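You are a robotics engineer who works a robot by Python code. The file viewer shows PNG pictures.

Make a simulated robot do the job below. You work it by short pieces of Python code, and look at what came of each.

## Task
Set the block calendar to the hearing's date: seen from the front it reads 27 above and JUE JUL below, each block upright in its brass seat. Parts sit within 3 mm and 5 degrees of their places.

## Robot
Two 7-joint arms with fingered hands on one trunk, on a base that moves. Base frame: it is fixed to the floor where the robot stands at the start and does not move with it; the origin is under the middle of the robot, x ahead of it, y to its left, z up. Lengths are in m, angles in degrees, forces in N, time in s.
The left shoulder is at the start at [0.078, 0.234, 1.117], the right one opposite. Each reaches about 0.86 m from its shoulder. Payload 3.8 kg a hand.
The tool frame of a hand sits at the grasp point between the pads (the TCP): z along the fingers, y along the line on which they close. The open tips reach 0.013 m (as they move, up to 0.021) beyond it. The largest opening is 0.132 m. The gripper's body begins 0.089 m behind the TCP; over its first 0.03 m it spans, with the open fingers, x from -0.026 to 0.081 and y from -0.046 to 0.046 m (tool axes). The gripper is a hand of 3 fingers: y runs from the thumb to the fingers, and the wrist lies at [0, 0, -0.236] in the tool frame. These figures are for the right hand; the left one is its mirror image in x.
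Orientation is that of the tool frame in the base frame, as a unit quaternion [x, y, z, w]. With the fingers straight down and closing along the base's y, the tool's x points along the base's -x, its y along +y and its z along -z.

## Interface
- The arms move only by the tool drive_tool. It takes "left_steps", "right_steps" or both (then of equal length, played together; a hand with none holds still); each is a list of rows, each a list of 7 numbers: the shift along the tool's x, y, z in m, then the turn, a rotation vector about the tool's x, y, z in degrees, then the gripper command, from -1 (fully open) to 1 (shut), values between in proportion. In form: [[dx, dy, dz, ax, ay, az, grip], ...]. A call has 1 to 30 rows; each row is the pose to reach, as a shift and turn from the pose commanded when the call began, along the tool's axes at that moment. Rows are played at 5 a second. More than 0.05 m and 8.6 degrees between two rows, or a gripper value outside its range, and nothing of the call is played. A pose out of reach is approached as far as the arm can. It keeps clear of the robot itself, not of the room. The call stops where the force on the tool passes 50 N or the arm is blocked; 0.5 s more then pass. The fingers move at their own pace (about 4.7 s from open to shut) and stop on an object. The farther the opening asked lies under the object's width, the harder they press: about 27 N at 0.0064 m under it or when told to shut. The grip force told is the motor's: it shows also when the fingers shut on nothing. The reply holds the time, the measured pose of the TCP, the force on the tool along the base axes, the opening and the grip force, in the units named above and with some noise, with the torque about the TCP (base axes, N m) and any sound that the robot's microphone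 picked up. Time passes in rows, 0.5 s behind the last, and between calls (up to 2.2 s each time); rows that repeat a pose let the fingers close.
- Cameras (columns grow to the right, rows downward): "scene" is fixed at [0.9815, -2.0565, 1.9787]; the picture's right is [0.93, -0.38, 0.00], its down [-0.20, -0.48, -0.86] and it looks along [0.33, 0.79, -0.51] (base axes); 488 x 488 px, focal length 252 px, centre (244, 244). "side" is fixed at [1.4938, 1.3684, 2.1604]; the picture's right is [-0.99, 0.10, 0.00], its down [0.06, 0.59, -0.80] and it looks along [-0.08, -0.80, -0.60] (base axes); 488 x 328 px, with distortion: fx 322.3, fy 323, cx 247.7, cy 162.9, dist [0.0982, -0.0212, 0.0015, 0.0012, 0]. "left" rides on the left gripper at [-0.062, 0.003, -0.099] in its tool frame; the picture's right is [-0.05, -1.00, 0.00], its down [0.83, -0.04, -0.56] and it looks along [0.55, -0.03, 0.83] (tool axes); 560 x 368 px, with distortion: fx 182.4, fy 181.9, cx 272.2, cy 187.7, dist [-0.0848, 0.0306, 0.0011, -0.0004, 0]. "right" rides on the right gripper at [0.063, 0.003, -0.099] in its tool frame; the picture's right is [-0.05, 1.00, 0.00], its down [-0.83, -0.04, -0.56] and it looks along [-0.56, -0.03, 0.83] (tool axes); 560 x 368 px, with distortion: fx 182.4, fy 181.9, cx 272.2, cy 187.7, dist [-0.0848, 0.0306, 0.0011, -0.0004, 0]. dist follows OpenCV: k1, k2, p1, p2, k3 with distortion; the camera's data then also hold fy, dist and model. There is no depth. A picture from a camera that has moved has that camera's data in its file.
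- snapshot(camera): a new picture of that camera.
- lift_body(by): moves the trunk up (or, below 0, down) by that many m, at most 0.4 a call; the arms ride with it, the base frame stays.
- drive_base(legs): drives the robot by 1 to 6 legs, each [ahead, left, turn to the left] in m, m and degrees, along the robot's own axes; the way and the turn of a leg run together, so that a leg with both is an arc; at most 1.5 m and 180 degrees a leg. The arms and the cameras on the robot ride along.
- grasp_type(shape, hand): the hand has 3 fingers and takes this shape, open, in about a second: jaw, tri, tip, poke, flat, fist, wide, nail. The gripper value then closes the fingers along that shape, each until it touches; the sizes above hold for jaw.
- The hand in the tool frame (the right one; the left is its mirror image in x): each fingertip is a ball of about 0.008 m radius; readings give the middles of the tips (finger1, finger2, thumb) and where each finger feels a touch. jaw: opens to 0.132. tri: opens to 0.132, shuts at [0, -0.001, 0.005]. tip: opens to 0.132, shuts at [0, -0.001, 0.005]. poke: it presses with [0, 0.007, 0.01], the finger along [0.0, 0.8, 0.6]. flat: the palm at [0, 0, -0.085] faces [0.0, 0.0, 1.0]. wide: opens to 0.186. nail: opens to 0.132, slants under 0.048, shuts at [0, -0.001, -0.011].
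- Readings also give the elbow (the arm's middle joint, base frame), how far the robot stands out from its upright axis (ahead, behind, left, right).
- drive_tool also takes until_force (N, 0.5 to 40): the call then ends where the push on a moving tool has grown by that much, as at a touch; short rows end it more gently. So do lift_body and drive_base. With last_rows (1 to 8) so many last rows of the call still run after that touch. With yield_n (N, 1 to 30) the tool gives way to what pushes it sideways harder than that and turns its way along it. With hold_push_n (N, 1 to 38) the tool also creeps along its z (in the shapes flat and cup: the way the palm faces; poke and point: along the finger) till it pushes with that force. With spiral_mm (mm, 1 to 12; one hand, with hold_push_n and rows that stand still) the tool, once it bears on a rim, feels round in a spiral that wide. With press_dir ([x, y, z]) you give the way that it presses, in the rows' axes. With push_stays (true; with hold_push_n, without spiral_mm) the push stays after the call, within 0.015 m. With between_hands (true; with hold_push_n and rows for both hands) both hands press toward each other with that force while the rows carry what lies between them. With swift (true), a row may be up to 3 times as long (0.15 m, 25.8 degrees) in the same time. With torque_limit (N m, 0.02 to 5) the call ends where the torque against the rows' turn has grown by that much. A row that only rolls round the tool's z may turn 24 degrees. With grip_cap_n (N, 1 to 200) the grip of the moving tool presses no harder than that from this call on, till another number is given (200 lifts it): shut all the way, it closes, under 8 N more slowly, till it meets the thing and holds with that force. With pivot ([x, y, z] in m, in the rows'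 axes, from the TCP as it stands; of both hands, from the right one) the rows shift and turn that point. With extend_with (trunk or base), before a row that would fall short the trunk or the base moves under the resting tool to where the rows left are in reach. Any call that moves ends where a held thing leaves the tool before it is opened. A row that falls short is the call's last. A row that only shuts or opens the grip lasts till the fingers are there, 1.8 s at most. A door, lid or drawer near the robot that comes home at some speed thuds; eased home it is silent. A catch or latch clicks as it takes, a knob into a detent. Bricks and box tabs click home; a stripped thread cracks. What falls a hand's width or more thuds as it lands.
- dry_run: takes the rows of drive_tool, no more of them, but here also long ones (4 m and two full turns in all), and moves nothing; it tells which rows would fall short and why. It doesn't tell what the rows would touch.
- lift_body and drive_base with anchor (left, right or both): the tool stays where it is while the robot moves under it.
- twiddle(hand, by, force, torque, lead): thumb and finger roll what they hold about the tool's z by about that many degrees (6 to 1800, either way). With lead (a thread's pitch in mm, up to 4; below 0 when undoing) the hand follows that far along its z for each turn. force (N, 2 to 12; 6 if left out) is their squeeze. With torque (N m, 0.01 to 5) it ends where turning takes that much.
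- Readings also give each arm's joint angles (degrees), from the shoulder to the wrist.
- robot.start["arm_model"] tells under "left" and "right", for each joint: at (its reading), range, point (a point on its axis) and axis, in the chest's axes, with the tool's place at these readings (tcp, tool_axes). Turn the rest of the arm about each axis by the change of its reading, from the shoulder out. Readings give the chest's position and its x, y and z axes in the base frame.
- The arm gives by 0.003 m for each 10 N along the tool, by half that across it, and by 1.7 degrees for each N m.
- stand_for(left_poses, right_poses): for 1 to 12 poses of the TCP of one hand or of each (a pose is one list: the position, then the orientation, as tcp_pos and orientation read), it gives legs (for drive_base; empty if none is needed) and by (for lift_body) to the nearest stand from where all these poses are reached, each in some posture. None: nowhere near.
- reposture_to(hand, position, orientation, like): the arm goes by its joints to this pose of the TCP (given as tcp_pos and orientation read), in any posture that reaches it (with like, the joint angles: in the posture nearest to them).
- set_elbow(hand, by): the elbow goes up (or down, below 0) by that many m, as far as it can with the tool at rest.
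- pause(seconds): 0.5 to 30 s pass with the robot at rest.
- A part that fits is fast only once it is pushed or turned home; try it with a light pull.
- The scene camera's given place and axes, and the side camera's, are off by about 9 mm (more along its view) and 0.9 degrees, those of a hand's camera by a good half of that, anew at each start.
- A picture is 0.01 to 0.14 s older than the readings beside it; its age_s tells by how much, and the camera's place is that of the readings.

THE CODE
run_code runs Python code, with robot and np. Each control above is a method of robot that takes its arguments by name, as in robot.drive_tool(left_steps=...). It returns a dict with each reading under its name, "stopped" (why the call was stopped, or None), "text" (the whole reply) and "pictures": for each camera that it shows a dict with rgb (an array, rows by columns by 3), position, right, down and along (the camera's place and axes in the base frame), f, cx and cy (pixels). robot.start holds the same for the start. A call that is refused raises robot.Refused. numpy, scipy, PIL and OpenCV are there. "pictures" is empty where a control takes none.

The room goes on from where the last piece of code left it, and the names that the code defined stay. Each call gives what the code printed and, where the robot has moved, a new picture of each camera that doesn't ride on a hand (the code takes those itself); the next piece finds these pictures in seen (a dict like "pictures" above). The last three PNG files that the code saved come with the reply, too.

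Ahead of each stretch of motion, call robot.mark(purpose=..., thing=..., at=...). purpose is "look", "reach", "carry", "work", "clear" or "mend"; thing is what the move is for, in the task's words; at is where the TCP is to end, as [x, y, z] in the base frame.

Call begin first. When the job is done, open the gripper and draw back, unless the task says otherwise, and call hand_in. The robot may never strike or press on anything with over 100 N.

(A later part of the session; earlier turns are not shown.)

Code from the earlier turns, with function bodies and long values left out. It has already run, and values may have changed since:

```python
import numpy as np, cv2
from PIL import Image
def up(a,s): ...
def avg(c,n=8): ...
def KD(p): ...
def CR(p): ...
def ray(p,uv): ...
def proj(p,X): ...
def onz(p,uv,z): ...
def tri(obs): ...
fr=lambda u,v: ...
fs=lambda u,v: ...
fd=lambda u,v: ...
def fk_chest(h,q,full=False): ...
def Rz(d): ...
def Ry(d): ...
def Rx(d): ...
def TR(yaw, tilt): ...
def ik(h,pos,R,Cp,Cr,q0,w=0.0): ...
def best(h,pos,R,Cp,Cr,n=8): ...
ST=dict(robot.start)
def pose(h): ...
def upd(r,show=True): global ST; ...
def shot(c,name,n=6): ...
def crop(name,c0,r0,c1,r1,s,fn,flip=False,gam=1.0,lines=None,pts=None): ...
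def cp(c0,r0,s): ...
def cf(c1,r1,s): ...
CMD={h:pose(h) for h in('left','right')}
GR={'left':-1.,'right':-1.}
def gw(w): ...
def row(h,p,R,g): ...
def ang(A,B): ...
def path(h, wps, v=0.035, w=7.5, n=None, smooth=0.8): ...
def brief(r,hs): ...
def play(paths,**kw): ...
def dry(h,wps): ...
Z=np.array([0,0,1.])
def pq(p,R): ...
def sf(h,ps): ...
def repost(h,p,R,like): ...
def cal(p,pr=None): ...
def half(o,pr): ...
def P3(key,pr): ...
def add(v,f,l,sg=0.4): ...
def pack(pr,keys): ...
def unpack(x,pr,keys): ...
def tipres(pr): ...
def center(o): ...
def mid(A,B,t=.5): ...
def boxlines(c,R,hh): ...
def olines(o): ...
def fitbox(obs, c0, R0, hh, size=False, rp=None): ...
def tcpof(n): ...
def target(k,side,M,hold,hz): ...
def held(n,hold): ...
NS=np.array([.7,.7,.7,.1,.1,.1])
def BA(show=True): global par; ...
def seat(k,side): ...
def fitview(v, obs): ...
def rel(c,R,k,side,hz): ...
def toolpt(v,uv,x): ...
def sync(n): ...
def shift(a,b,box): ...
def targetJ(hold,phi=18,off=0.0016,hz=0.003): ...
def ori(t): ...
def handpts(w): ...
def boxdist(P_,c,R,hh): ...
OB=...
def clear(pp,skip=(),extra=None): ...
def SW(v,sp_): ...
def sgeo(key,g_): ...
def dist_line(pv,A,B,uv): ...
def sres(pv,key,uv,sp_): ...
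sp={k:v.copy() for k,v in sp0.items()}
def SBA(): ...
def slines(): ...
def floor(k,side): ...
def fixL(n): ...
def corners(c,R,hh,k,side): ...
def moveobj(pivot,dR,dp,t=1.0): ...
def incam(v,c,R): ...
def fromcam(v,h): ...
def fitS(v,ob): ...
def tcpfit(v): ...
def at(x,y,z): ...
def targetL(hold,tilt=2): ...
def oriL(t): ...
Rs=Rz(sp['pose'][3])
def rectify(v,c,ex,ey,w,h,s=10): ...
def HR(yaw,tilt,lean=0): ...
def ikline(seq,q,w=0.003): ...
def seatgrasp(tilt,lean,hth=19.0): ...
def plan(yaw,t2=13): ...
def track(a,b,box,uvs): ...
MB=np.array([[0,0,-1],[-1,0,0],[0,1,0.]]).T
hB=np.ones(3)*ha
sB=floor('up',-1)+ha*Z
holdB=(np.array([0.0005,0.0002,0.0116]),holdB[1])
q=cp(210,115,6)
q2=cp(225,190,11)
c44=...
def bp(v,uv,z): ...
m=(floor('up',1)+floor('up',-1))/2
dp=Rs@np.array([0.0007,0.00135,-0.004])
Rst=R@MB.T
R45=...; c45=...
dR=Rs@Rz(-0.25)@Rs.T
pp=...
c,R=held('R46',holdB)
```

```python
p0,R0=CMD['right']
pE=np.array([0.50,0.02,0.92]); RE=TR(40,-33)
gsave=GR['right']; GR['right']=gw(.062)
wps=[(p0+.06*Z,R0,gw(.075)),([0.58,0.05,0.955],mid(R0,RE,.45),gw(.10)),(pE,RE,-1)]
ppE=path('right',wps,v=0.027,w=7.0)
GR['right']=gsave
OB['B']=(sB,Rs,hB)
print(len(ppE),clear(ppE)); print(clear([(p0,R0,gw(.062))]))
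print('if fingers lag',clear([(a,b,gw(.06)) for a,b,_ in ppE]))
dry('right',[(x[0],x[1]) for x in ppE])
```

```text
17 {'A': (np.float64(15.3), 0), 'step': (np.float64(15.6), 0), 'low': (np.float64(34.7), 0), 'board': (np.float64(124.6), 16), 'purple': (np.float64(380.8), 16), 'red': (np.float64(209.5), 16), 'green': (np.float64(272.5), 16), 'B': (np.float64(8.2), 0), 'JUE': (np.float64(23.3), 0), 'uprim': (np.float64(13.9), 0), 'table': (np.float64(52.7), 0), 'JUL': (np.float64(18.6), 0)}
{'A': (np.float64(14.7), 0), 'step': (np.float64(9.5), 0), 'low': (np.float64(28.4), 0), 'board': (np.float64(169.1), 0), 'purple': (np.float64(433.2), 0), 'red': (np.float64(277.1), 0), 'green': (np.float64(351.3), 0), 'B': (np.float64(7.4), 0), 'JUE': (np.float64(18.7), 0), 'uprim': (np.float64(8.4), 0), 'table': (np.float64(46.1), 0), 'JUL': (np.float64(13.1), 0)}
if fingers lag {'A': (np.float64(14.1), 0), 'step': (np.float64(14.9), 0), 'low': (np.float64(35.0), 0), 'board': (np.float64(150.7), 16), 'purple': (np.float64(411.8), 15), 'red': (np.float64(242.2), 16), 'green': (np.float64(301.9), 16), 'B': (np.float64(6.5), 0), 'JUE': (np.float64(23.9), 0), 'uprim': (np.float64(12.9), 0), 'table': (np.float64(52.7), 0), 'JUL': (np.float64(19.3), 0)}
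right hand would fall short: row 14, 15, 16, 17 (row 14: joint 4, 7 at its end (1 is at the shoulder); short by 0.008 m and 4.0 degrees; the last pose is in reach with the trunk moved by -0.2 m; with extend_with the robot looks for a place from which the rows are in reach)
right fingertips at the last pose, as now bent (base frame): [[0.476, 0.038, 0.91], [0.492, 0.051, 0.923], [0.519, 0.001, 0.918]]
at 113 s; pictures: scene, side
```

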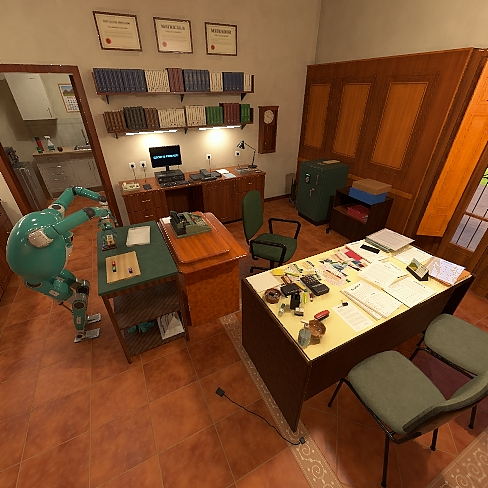

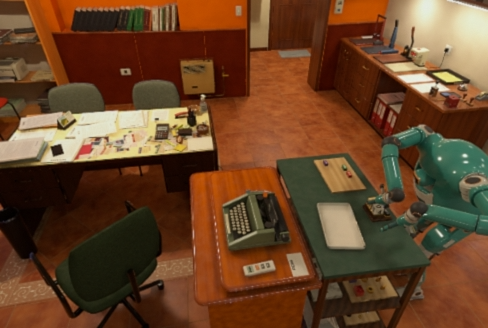

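```python
def tryE(pE,yaw,tilt):
    RE=TR(yaw,tilt); pE=np.array(pE)
    gs=GR['right']; GR['right']=gw(.062)
    pm=(p0+pE)/2; pm[2]=0.95
    pp=path('right',[(p0+.06*Z,R0,gw(.075)),(pm,mid(R0,RE,.5),gw(.10)),(pE,RE,-1)],v=0.027,w=7.0); GR['right']=gs
    t=robot.dry_run(right_steps=[row('right',*x) for x in pp])['text']
    cam=pE+RE@np.array([.063,.003,-.099]); d=np.array([0.576,0.067,0.828])-cam
    print(pE,yaw,tilt,len(pp),'dist',round(np.linalg.norm(d),3),'cos',round(d@Rs[:,0]/np.linalg.norm(d),2),t.split('\n')[0][:150]); return pp
for a in [((.48,.05,.91),70,0),((.48,.05,.91),80,-15),((.47,.04,.91),90,-25),((.50,.03,.91),70,-25),((.50,.05,.91),40,-5),((.50,.05,.92),10,-10),((.47,.06,.91),90,0)]: tryE(*a)
```

```text
[0.48 0.05 0.91] 70 0 11 dist 0.23 cos 0.55 every row is in reach
[0.48 0.05 0.91] 80 -15 13 dist 0.222 cos 0.54 every row is in reach
[0.47 0.04 0.91] 90 -25 14 dist 0.221 cos 0.53 right hand would fall short: row 13, 14 (row 13: joint 4 at its end (1 is at the shoulder); short by 0.013 m and 4.0 degrees; the last pose is in reac
[0.5  0.03 0.91] 70 -25 14 dist 0.224 cos 0.54 right hand would fall short: row 13, 14 (row 13: joint 4 at its end (1 is at the shoulder); short by 0.014 m and 5.0 degrees; the last pose is in reac
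[0.5  0.05 0.91] 40 -5 14 dist 0.228 cos 0.6 every row is in reach
[0.5  0.05 0.92] 10 -10 18 dist 0.238 cos 0.66 right hand would fall short: row 16, 17, 18 (row 16: joint 1, 7 at its end (1 is at the shoulder); short by 0.006 m and 3.0 degrees; the last pose is 
[0.47 0.06 0.91] 90 0 12 dist 0.223 cos 0.51 right hand would fall short: row 12 (row 12: the arm would meet the robot's body; short by 0.004 m and 1.0 degrees; the last pose is in reach with the
at 113 s; pictures: scene, side
```

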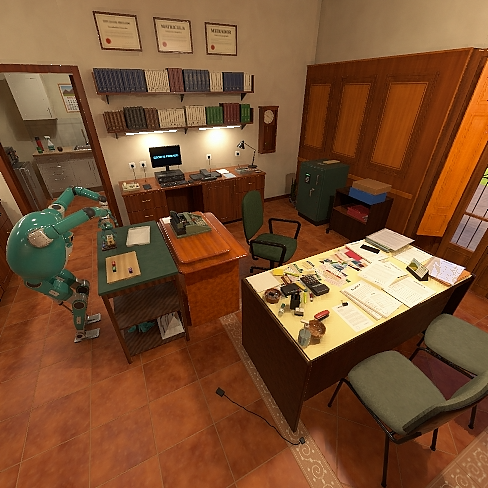

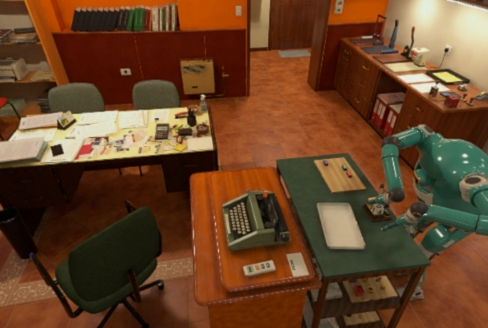

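```python
ppE=tryE((.495,.05,.91),42,-4)
cl=clear(ppE); print(cl)
assert min(v[0] for v in cl.values())>6
assert robot.dry_run(right_steps=[row('right',*x) for x in ppE])['text'].startswith('every row')
robot.mark(purpose='clear',thing='wooden day cube (7)',at=[.495,.05,.91])
r=play({'right':[(p0,R0,gw(.062))]+ppE})
shot('right','R47',n=10); shot('left','L47'); fixL('L47')
crop(cal('R47'),0,0,560,368,2,'a.png',gam=.7,flip=True)
uv=proj(cal('R47'),np.array([0.615,0.096,0.85]))[0].astype(int)
crop(cal('R47'),uv[0]-70,uv[1]-60,uv[0]+70,uv[1]+55,8,'b.png',gam=.6,flip=True)
Image.fromarray(np.vstack([rectify('R47',SW([60-21.7,0,24.5+21.7],sp),-Rs[:,1],Z,120,60),rectify('R47',SW([-10.6,0,10.6],sp),-Rs[:,1],Z,120,50)])).save('c.png')
```

```text
[0.495 0.05  0.91 ] 42 -4 14 dist 0.23 cos 0.6 every row is in reach
{'A': (np.float64(15.3), 0), 'step': (np.float64(15.6), 0), 'low': (np.float64(34.7), 0), 'board': (np.float64(137.6), 13), 'purple': (np.float64(406.6), 13), 'red': (np.float64(234.1), 13), 'green': (np.float64(300.8), 13), 'B': (np.float64(8.2), 0), 'JUE': (np.float64(23.3), 0), 'uprim': (np.float64(13.8), 0), 'table': (np.float64(52.6), 0), 'JUL': (np.float64(18.6), 0)}
t 117.6 stopped None
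right pos [0.4955 0.0509 0.9096] err mm [ 0.5  0.9 -0.4] rot err [ 0.13  0.49 -0.26]
   right_wrist_force: [0.4, 0.7, 0.6]
   right_torque: [-0.03, 0.0, 0.0]
   right_grip_width: 0.1302
   right_grip_force: 0.1
   right_shape: tip
   right_fingertips: [[0.013, 0.0742, 0.005], [-0.0119, 0.074, 0.0051], [0.0, -0.0748, 0.0035]]
   right_joint angles: [150.7, 35.4, -104.1, 133.0, -73.5, 50.1, 165.7]
   right_elbow: [0.56, -0.1912, 1.3261]
   right joints allow a turn about the tool's z of: [20.0, -340.0]
   robot x, y, heading: [0.2262, 0.0307, 0.0]
   chest position: [0.2581, 0.0301, 1.1058]
L3 L47 cc 0.984 shift px [0.068  0.0666] deg 0.101577476
at 118 s; pictures: scene, side, a.png, b.png, c.png
```

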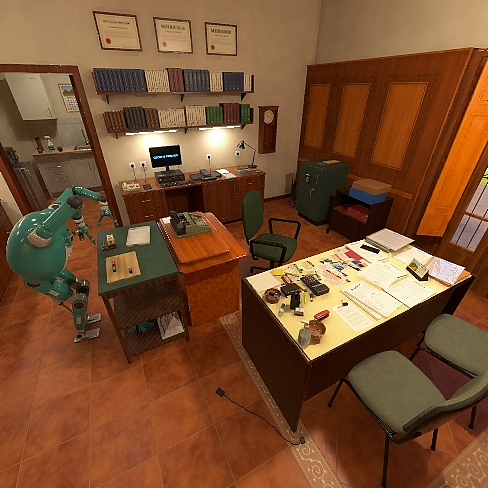

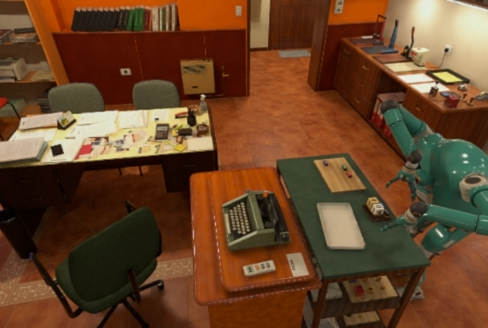

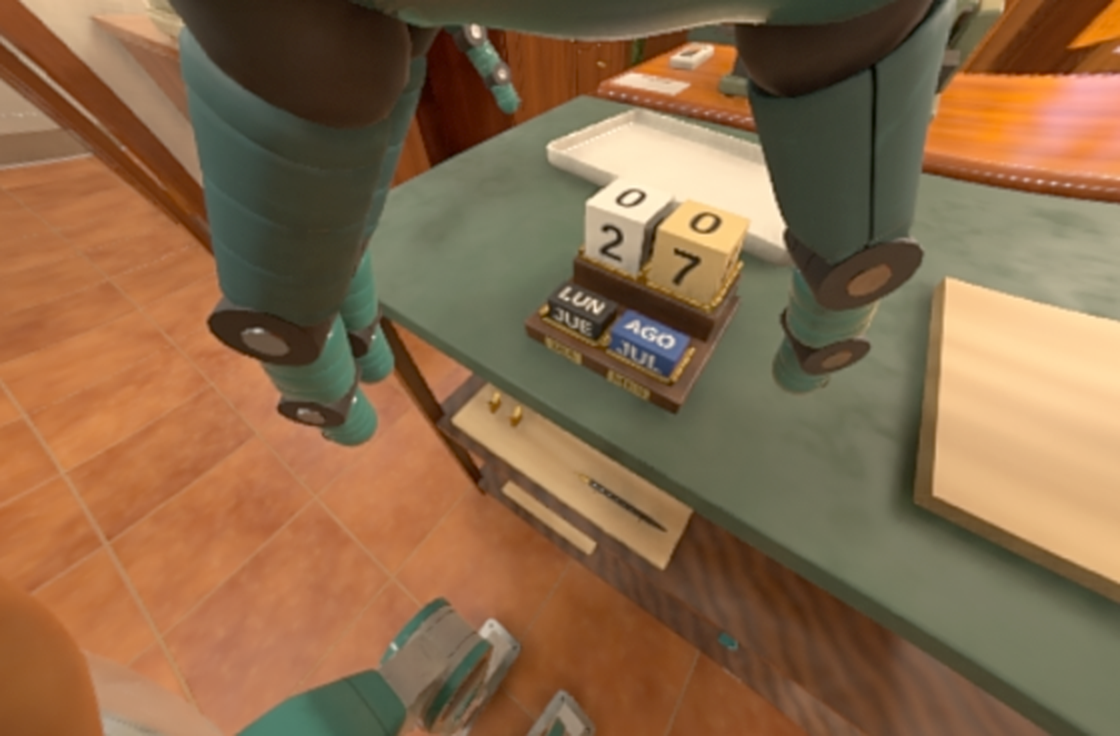

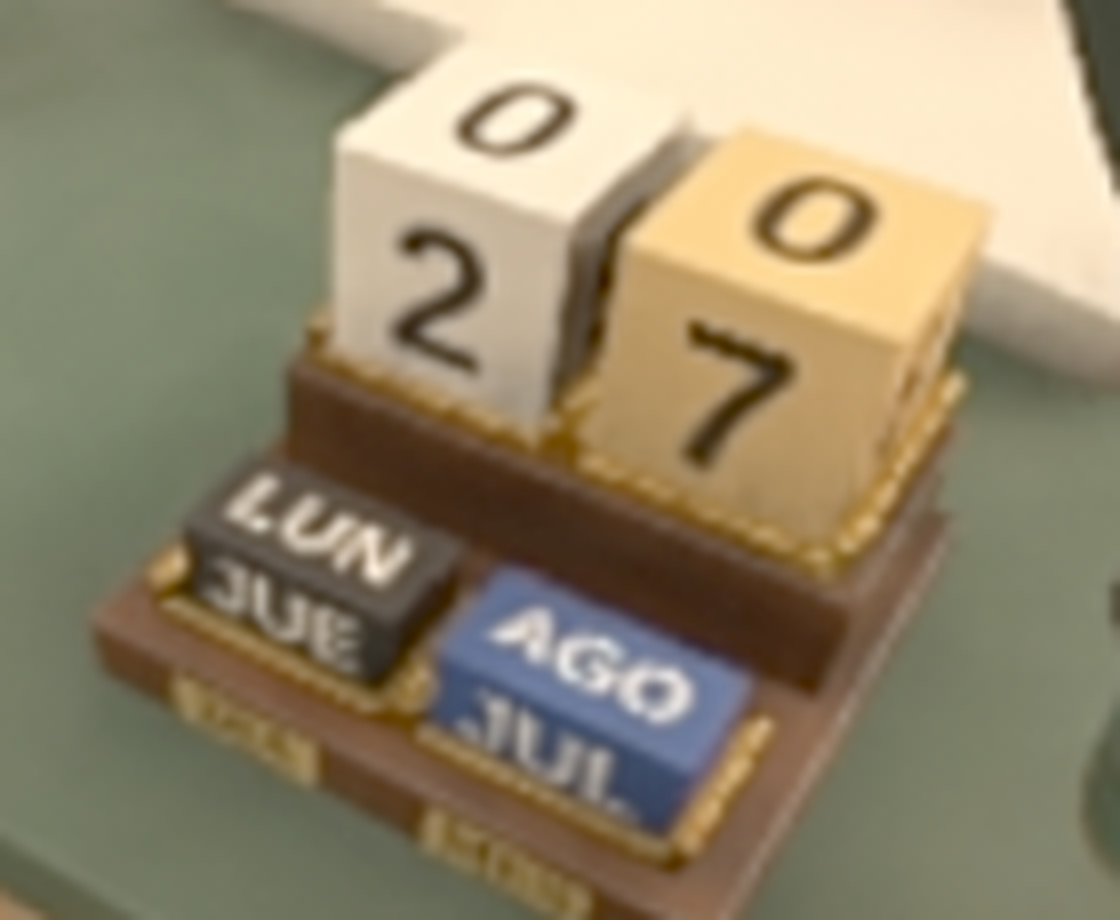

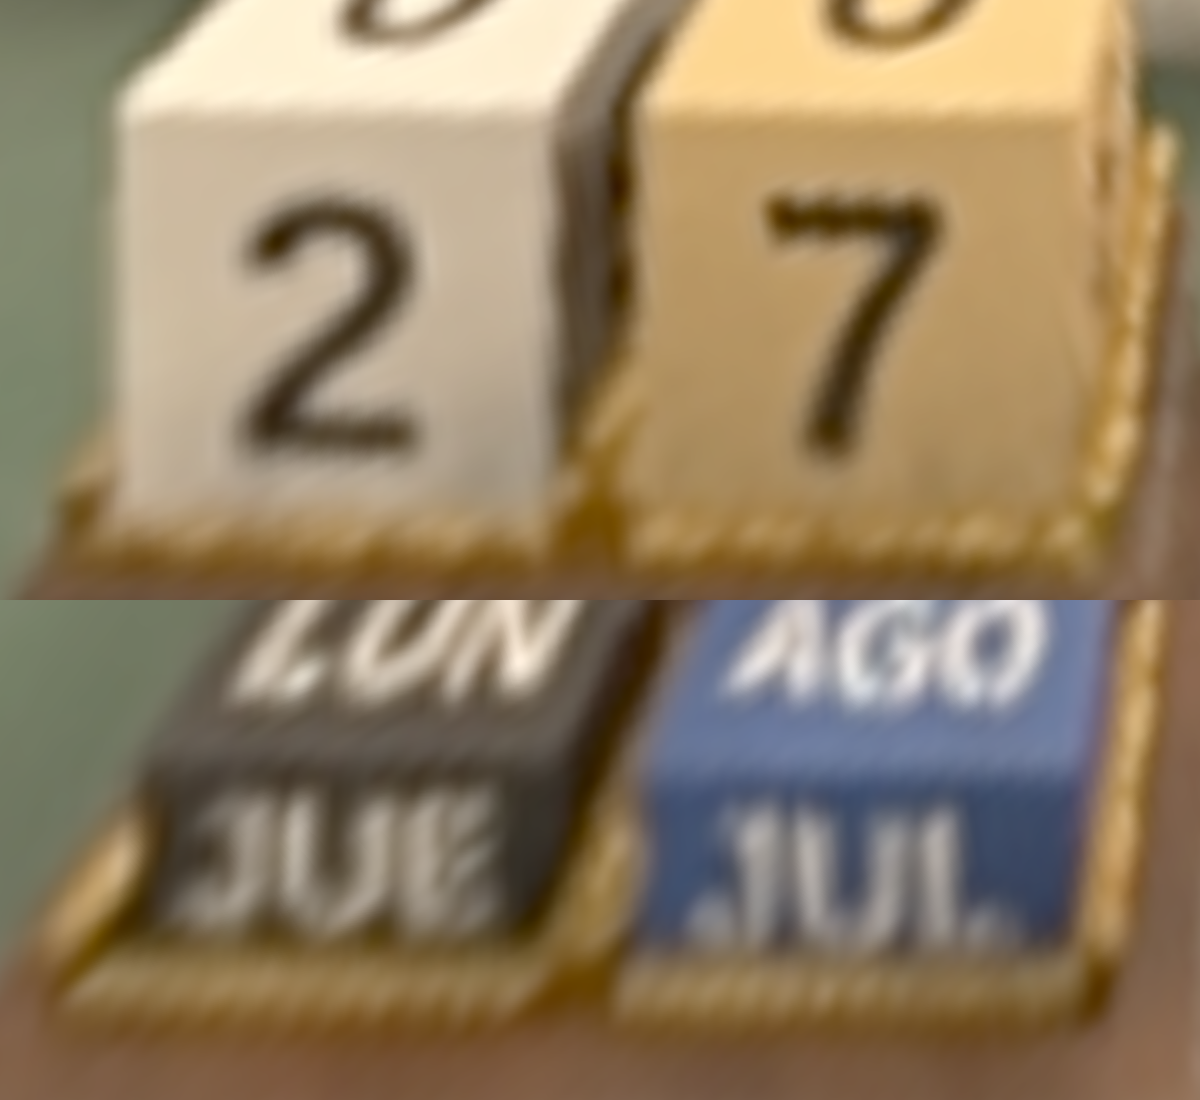

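```python
c0,r0,c1,r1=uv[0]-70,uv[1]-60,uv[0]+70,uv[1]+55
qq=cp(c0,r0,8); qf=lambda u,v:qq(1120-u,920-v)
hb=OB['JUL'][2]; print(hb,OB['JUE'][2])
tops={'2':('up',1,.0434,[(335,143),(572,222),(690,105),(472,35)]),
      '7':('up',-1,.0434,[(622,243),(900,343),(995,208),(742,122)]),
      'JUE':('lo',1,.0212,[(182,522),(395,628),(462,542),(252,452)]),
      'JUL':('lo',-1,.0212,[(436,652),(692,780),(755,680),(503,562)])}
for k,(lv,sd,hh_,P) in tops.items():
    f=floor(lv,sd); X=np.array([Rs.T@(bp('R47',qf(*p),f[2]+hh_)-f)*1000 for p in P])
    e=(X[0]+X[3]-X[1]-X[2]); print(k,'centre',X.mean(0)[:2].round(1),'yaw',round(np.degrees(-e[0]/e[1]),1),'size',round((X[2,0]+X[3,0]-X[0,0]-X[1,0])/2,1),round(e[1]/2,1))
crop(cal('L47'),220,185,315,280,11,'a.png',gam=.7,flip=True)
print(ST['left_tcp_pos'],ST['left_fingertips'])
```

```text
[0.0106 0.0214 0.0106] [0.0106 0.0214 0.0106]
2 centre [-3.9 -1.4] yaw -0.5 size 43.5 42.2
7 centre [-5.  -0.7] yaw -1.1 size 42.5 42.5
JUE centre [-1.2 -1.5] yaw 0.1 size 21.8 42.3
JUL centre [-2.  -0.5] yaw -0.8 size 23.0 44.0
[0.6304, 0.31, 0.9005] [[-0.0123, 0.0737, 0.0049], [0.0113, 0.0734, 0.005], [0.0002, -0.0745, 0.0042]]
at 118 s; pictures: a.png
```

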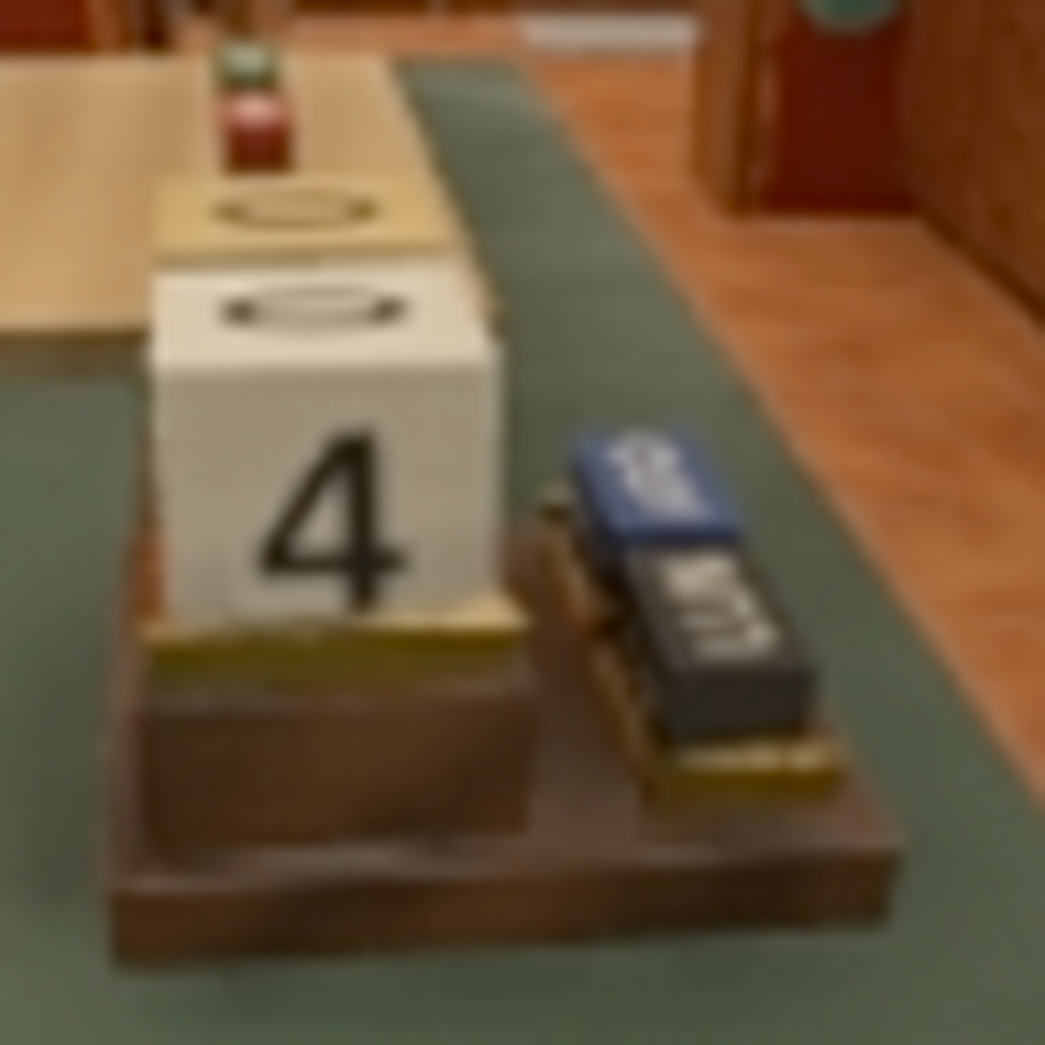

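```python
NSs=NS.copy(); NS[:]=[2,2,2,.5,.5,.5]
fitS('R47',[(('end','up',1,-1),qf(957,383)),(('end','up',-1,1),qf(320,325)),(('end','lo',-1,1),qf(165,572)),(('end','lo',1,-1),qf(761,726)),(('end','lo',-1,-1),qf(690,836)),(('end','up',-1,-1),qf(860,535))])
NS[:]=NSs
for k,(lv,sd,hh_,P) in tops.items():
    f=floor(lv,sd); X=np.array([Rs.T@(bp('R47',qf(*p),f[2]+hh_)-f)*1000 for p in P])
    e=(X[0]+X[3]-X[1]-X[2]); print(k,'centre',X.mean(0)[:2].round(1),'yaw',round(np.degrees(-e[0]/e[1]),1))
L=slines()
for k,(lv,sd,hh_,P) in tops.items(): L+=boxlines(floor(lv,sd)+hh_/2*Z,Rs,hB if lv=='up' else hb)
crop(cal('R47'),c0,r0,c1,r1,8,'a.png',gam=.6,flip=True,lines=L)
```

```text
R47 [ 2.7365 -3.1754 -0.8082 -0.5758 -0.3354 -0.5658] res px [-0.2  0.6 -0.4  0.4  0.  -0.4 -0.5  0.7  0.3 -0.6  0.8 -0.7]
2 centre [-4.1  0.8] yaw 0.0
7 centre [-4.8  1. ] yaw -0.6
JUE centre [-2.7 -0.5] yaw 0.5
JUL centre [-3.2  0.4] yaw -0.5
at 118 s; pictures: a.png
```

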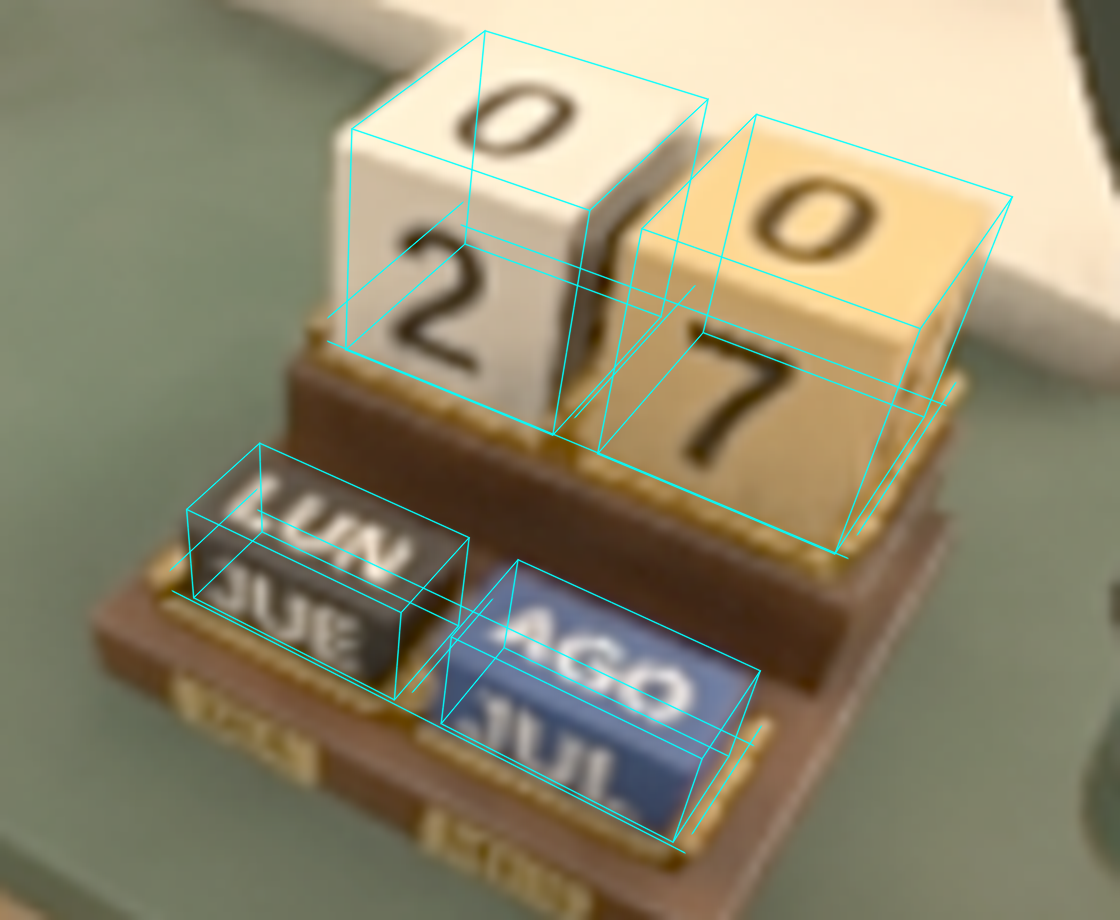

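Request:
hand_in()

```text
Handed in.
```

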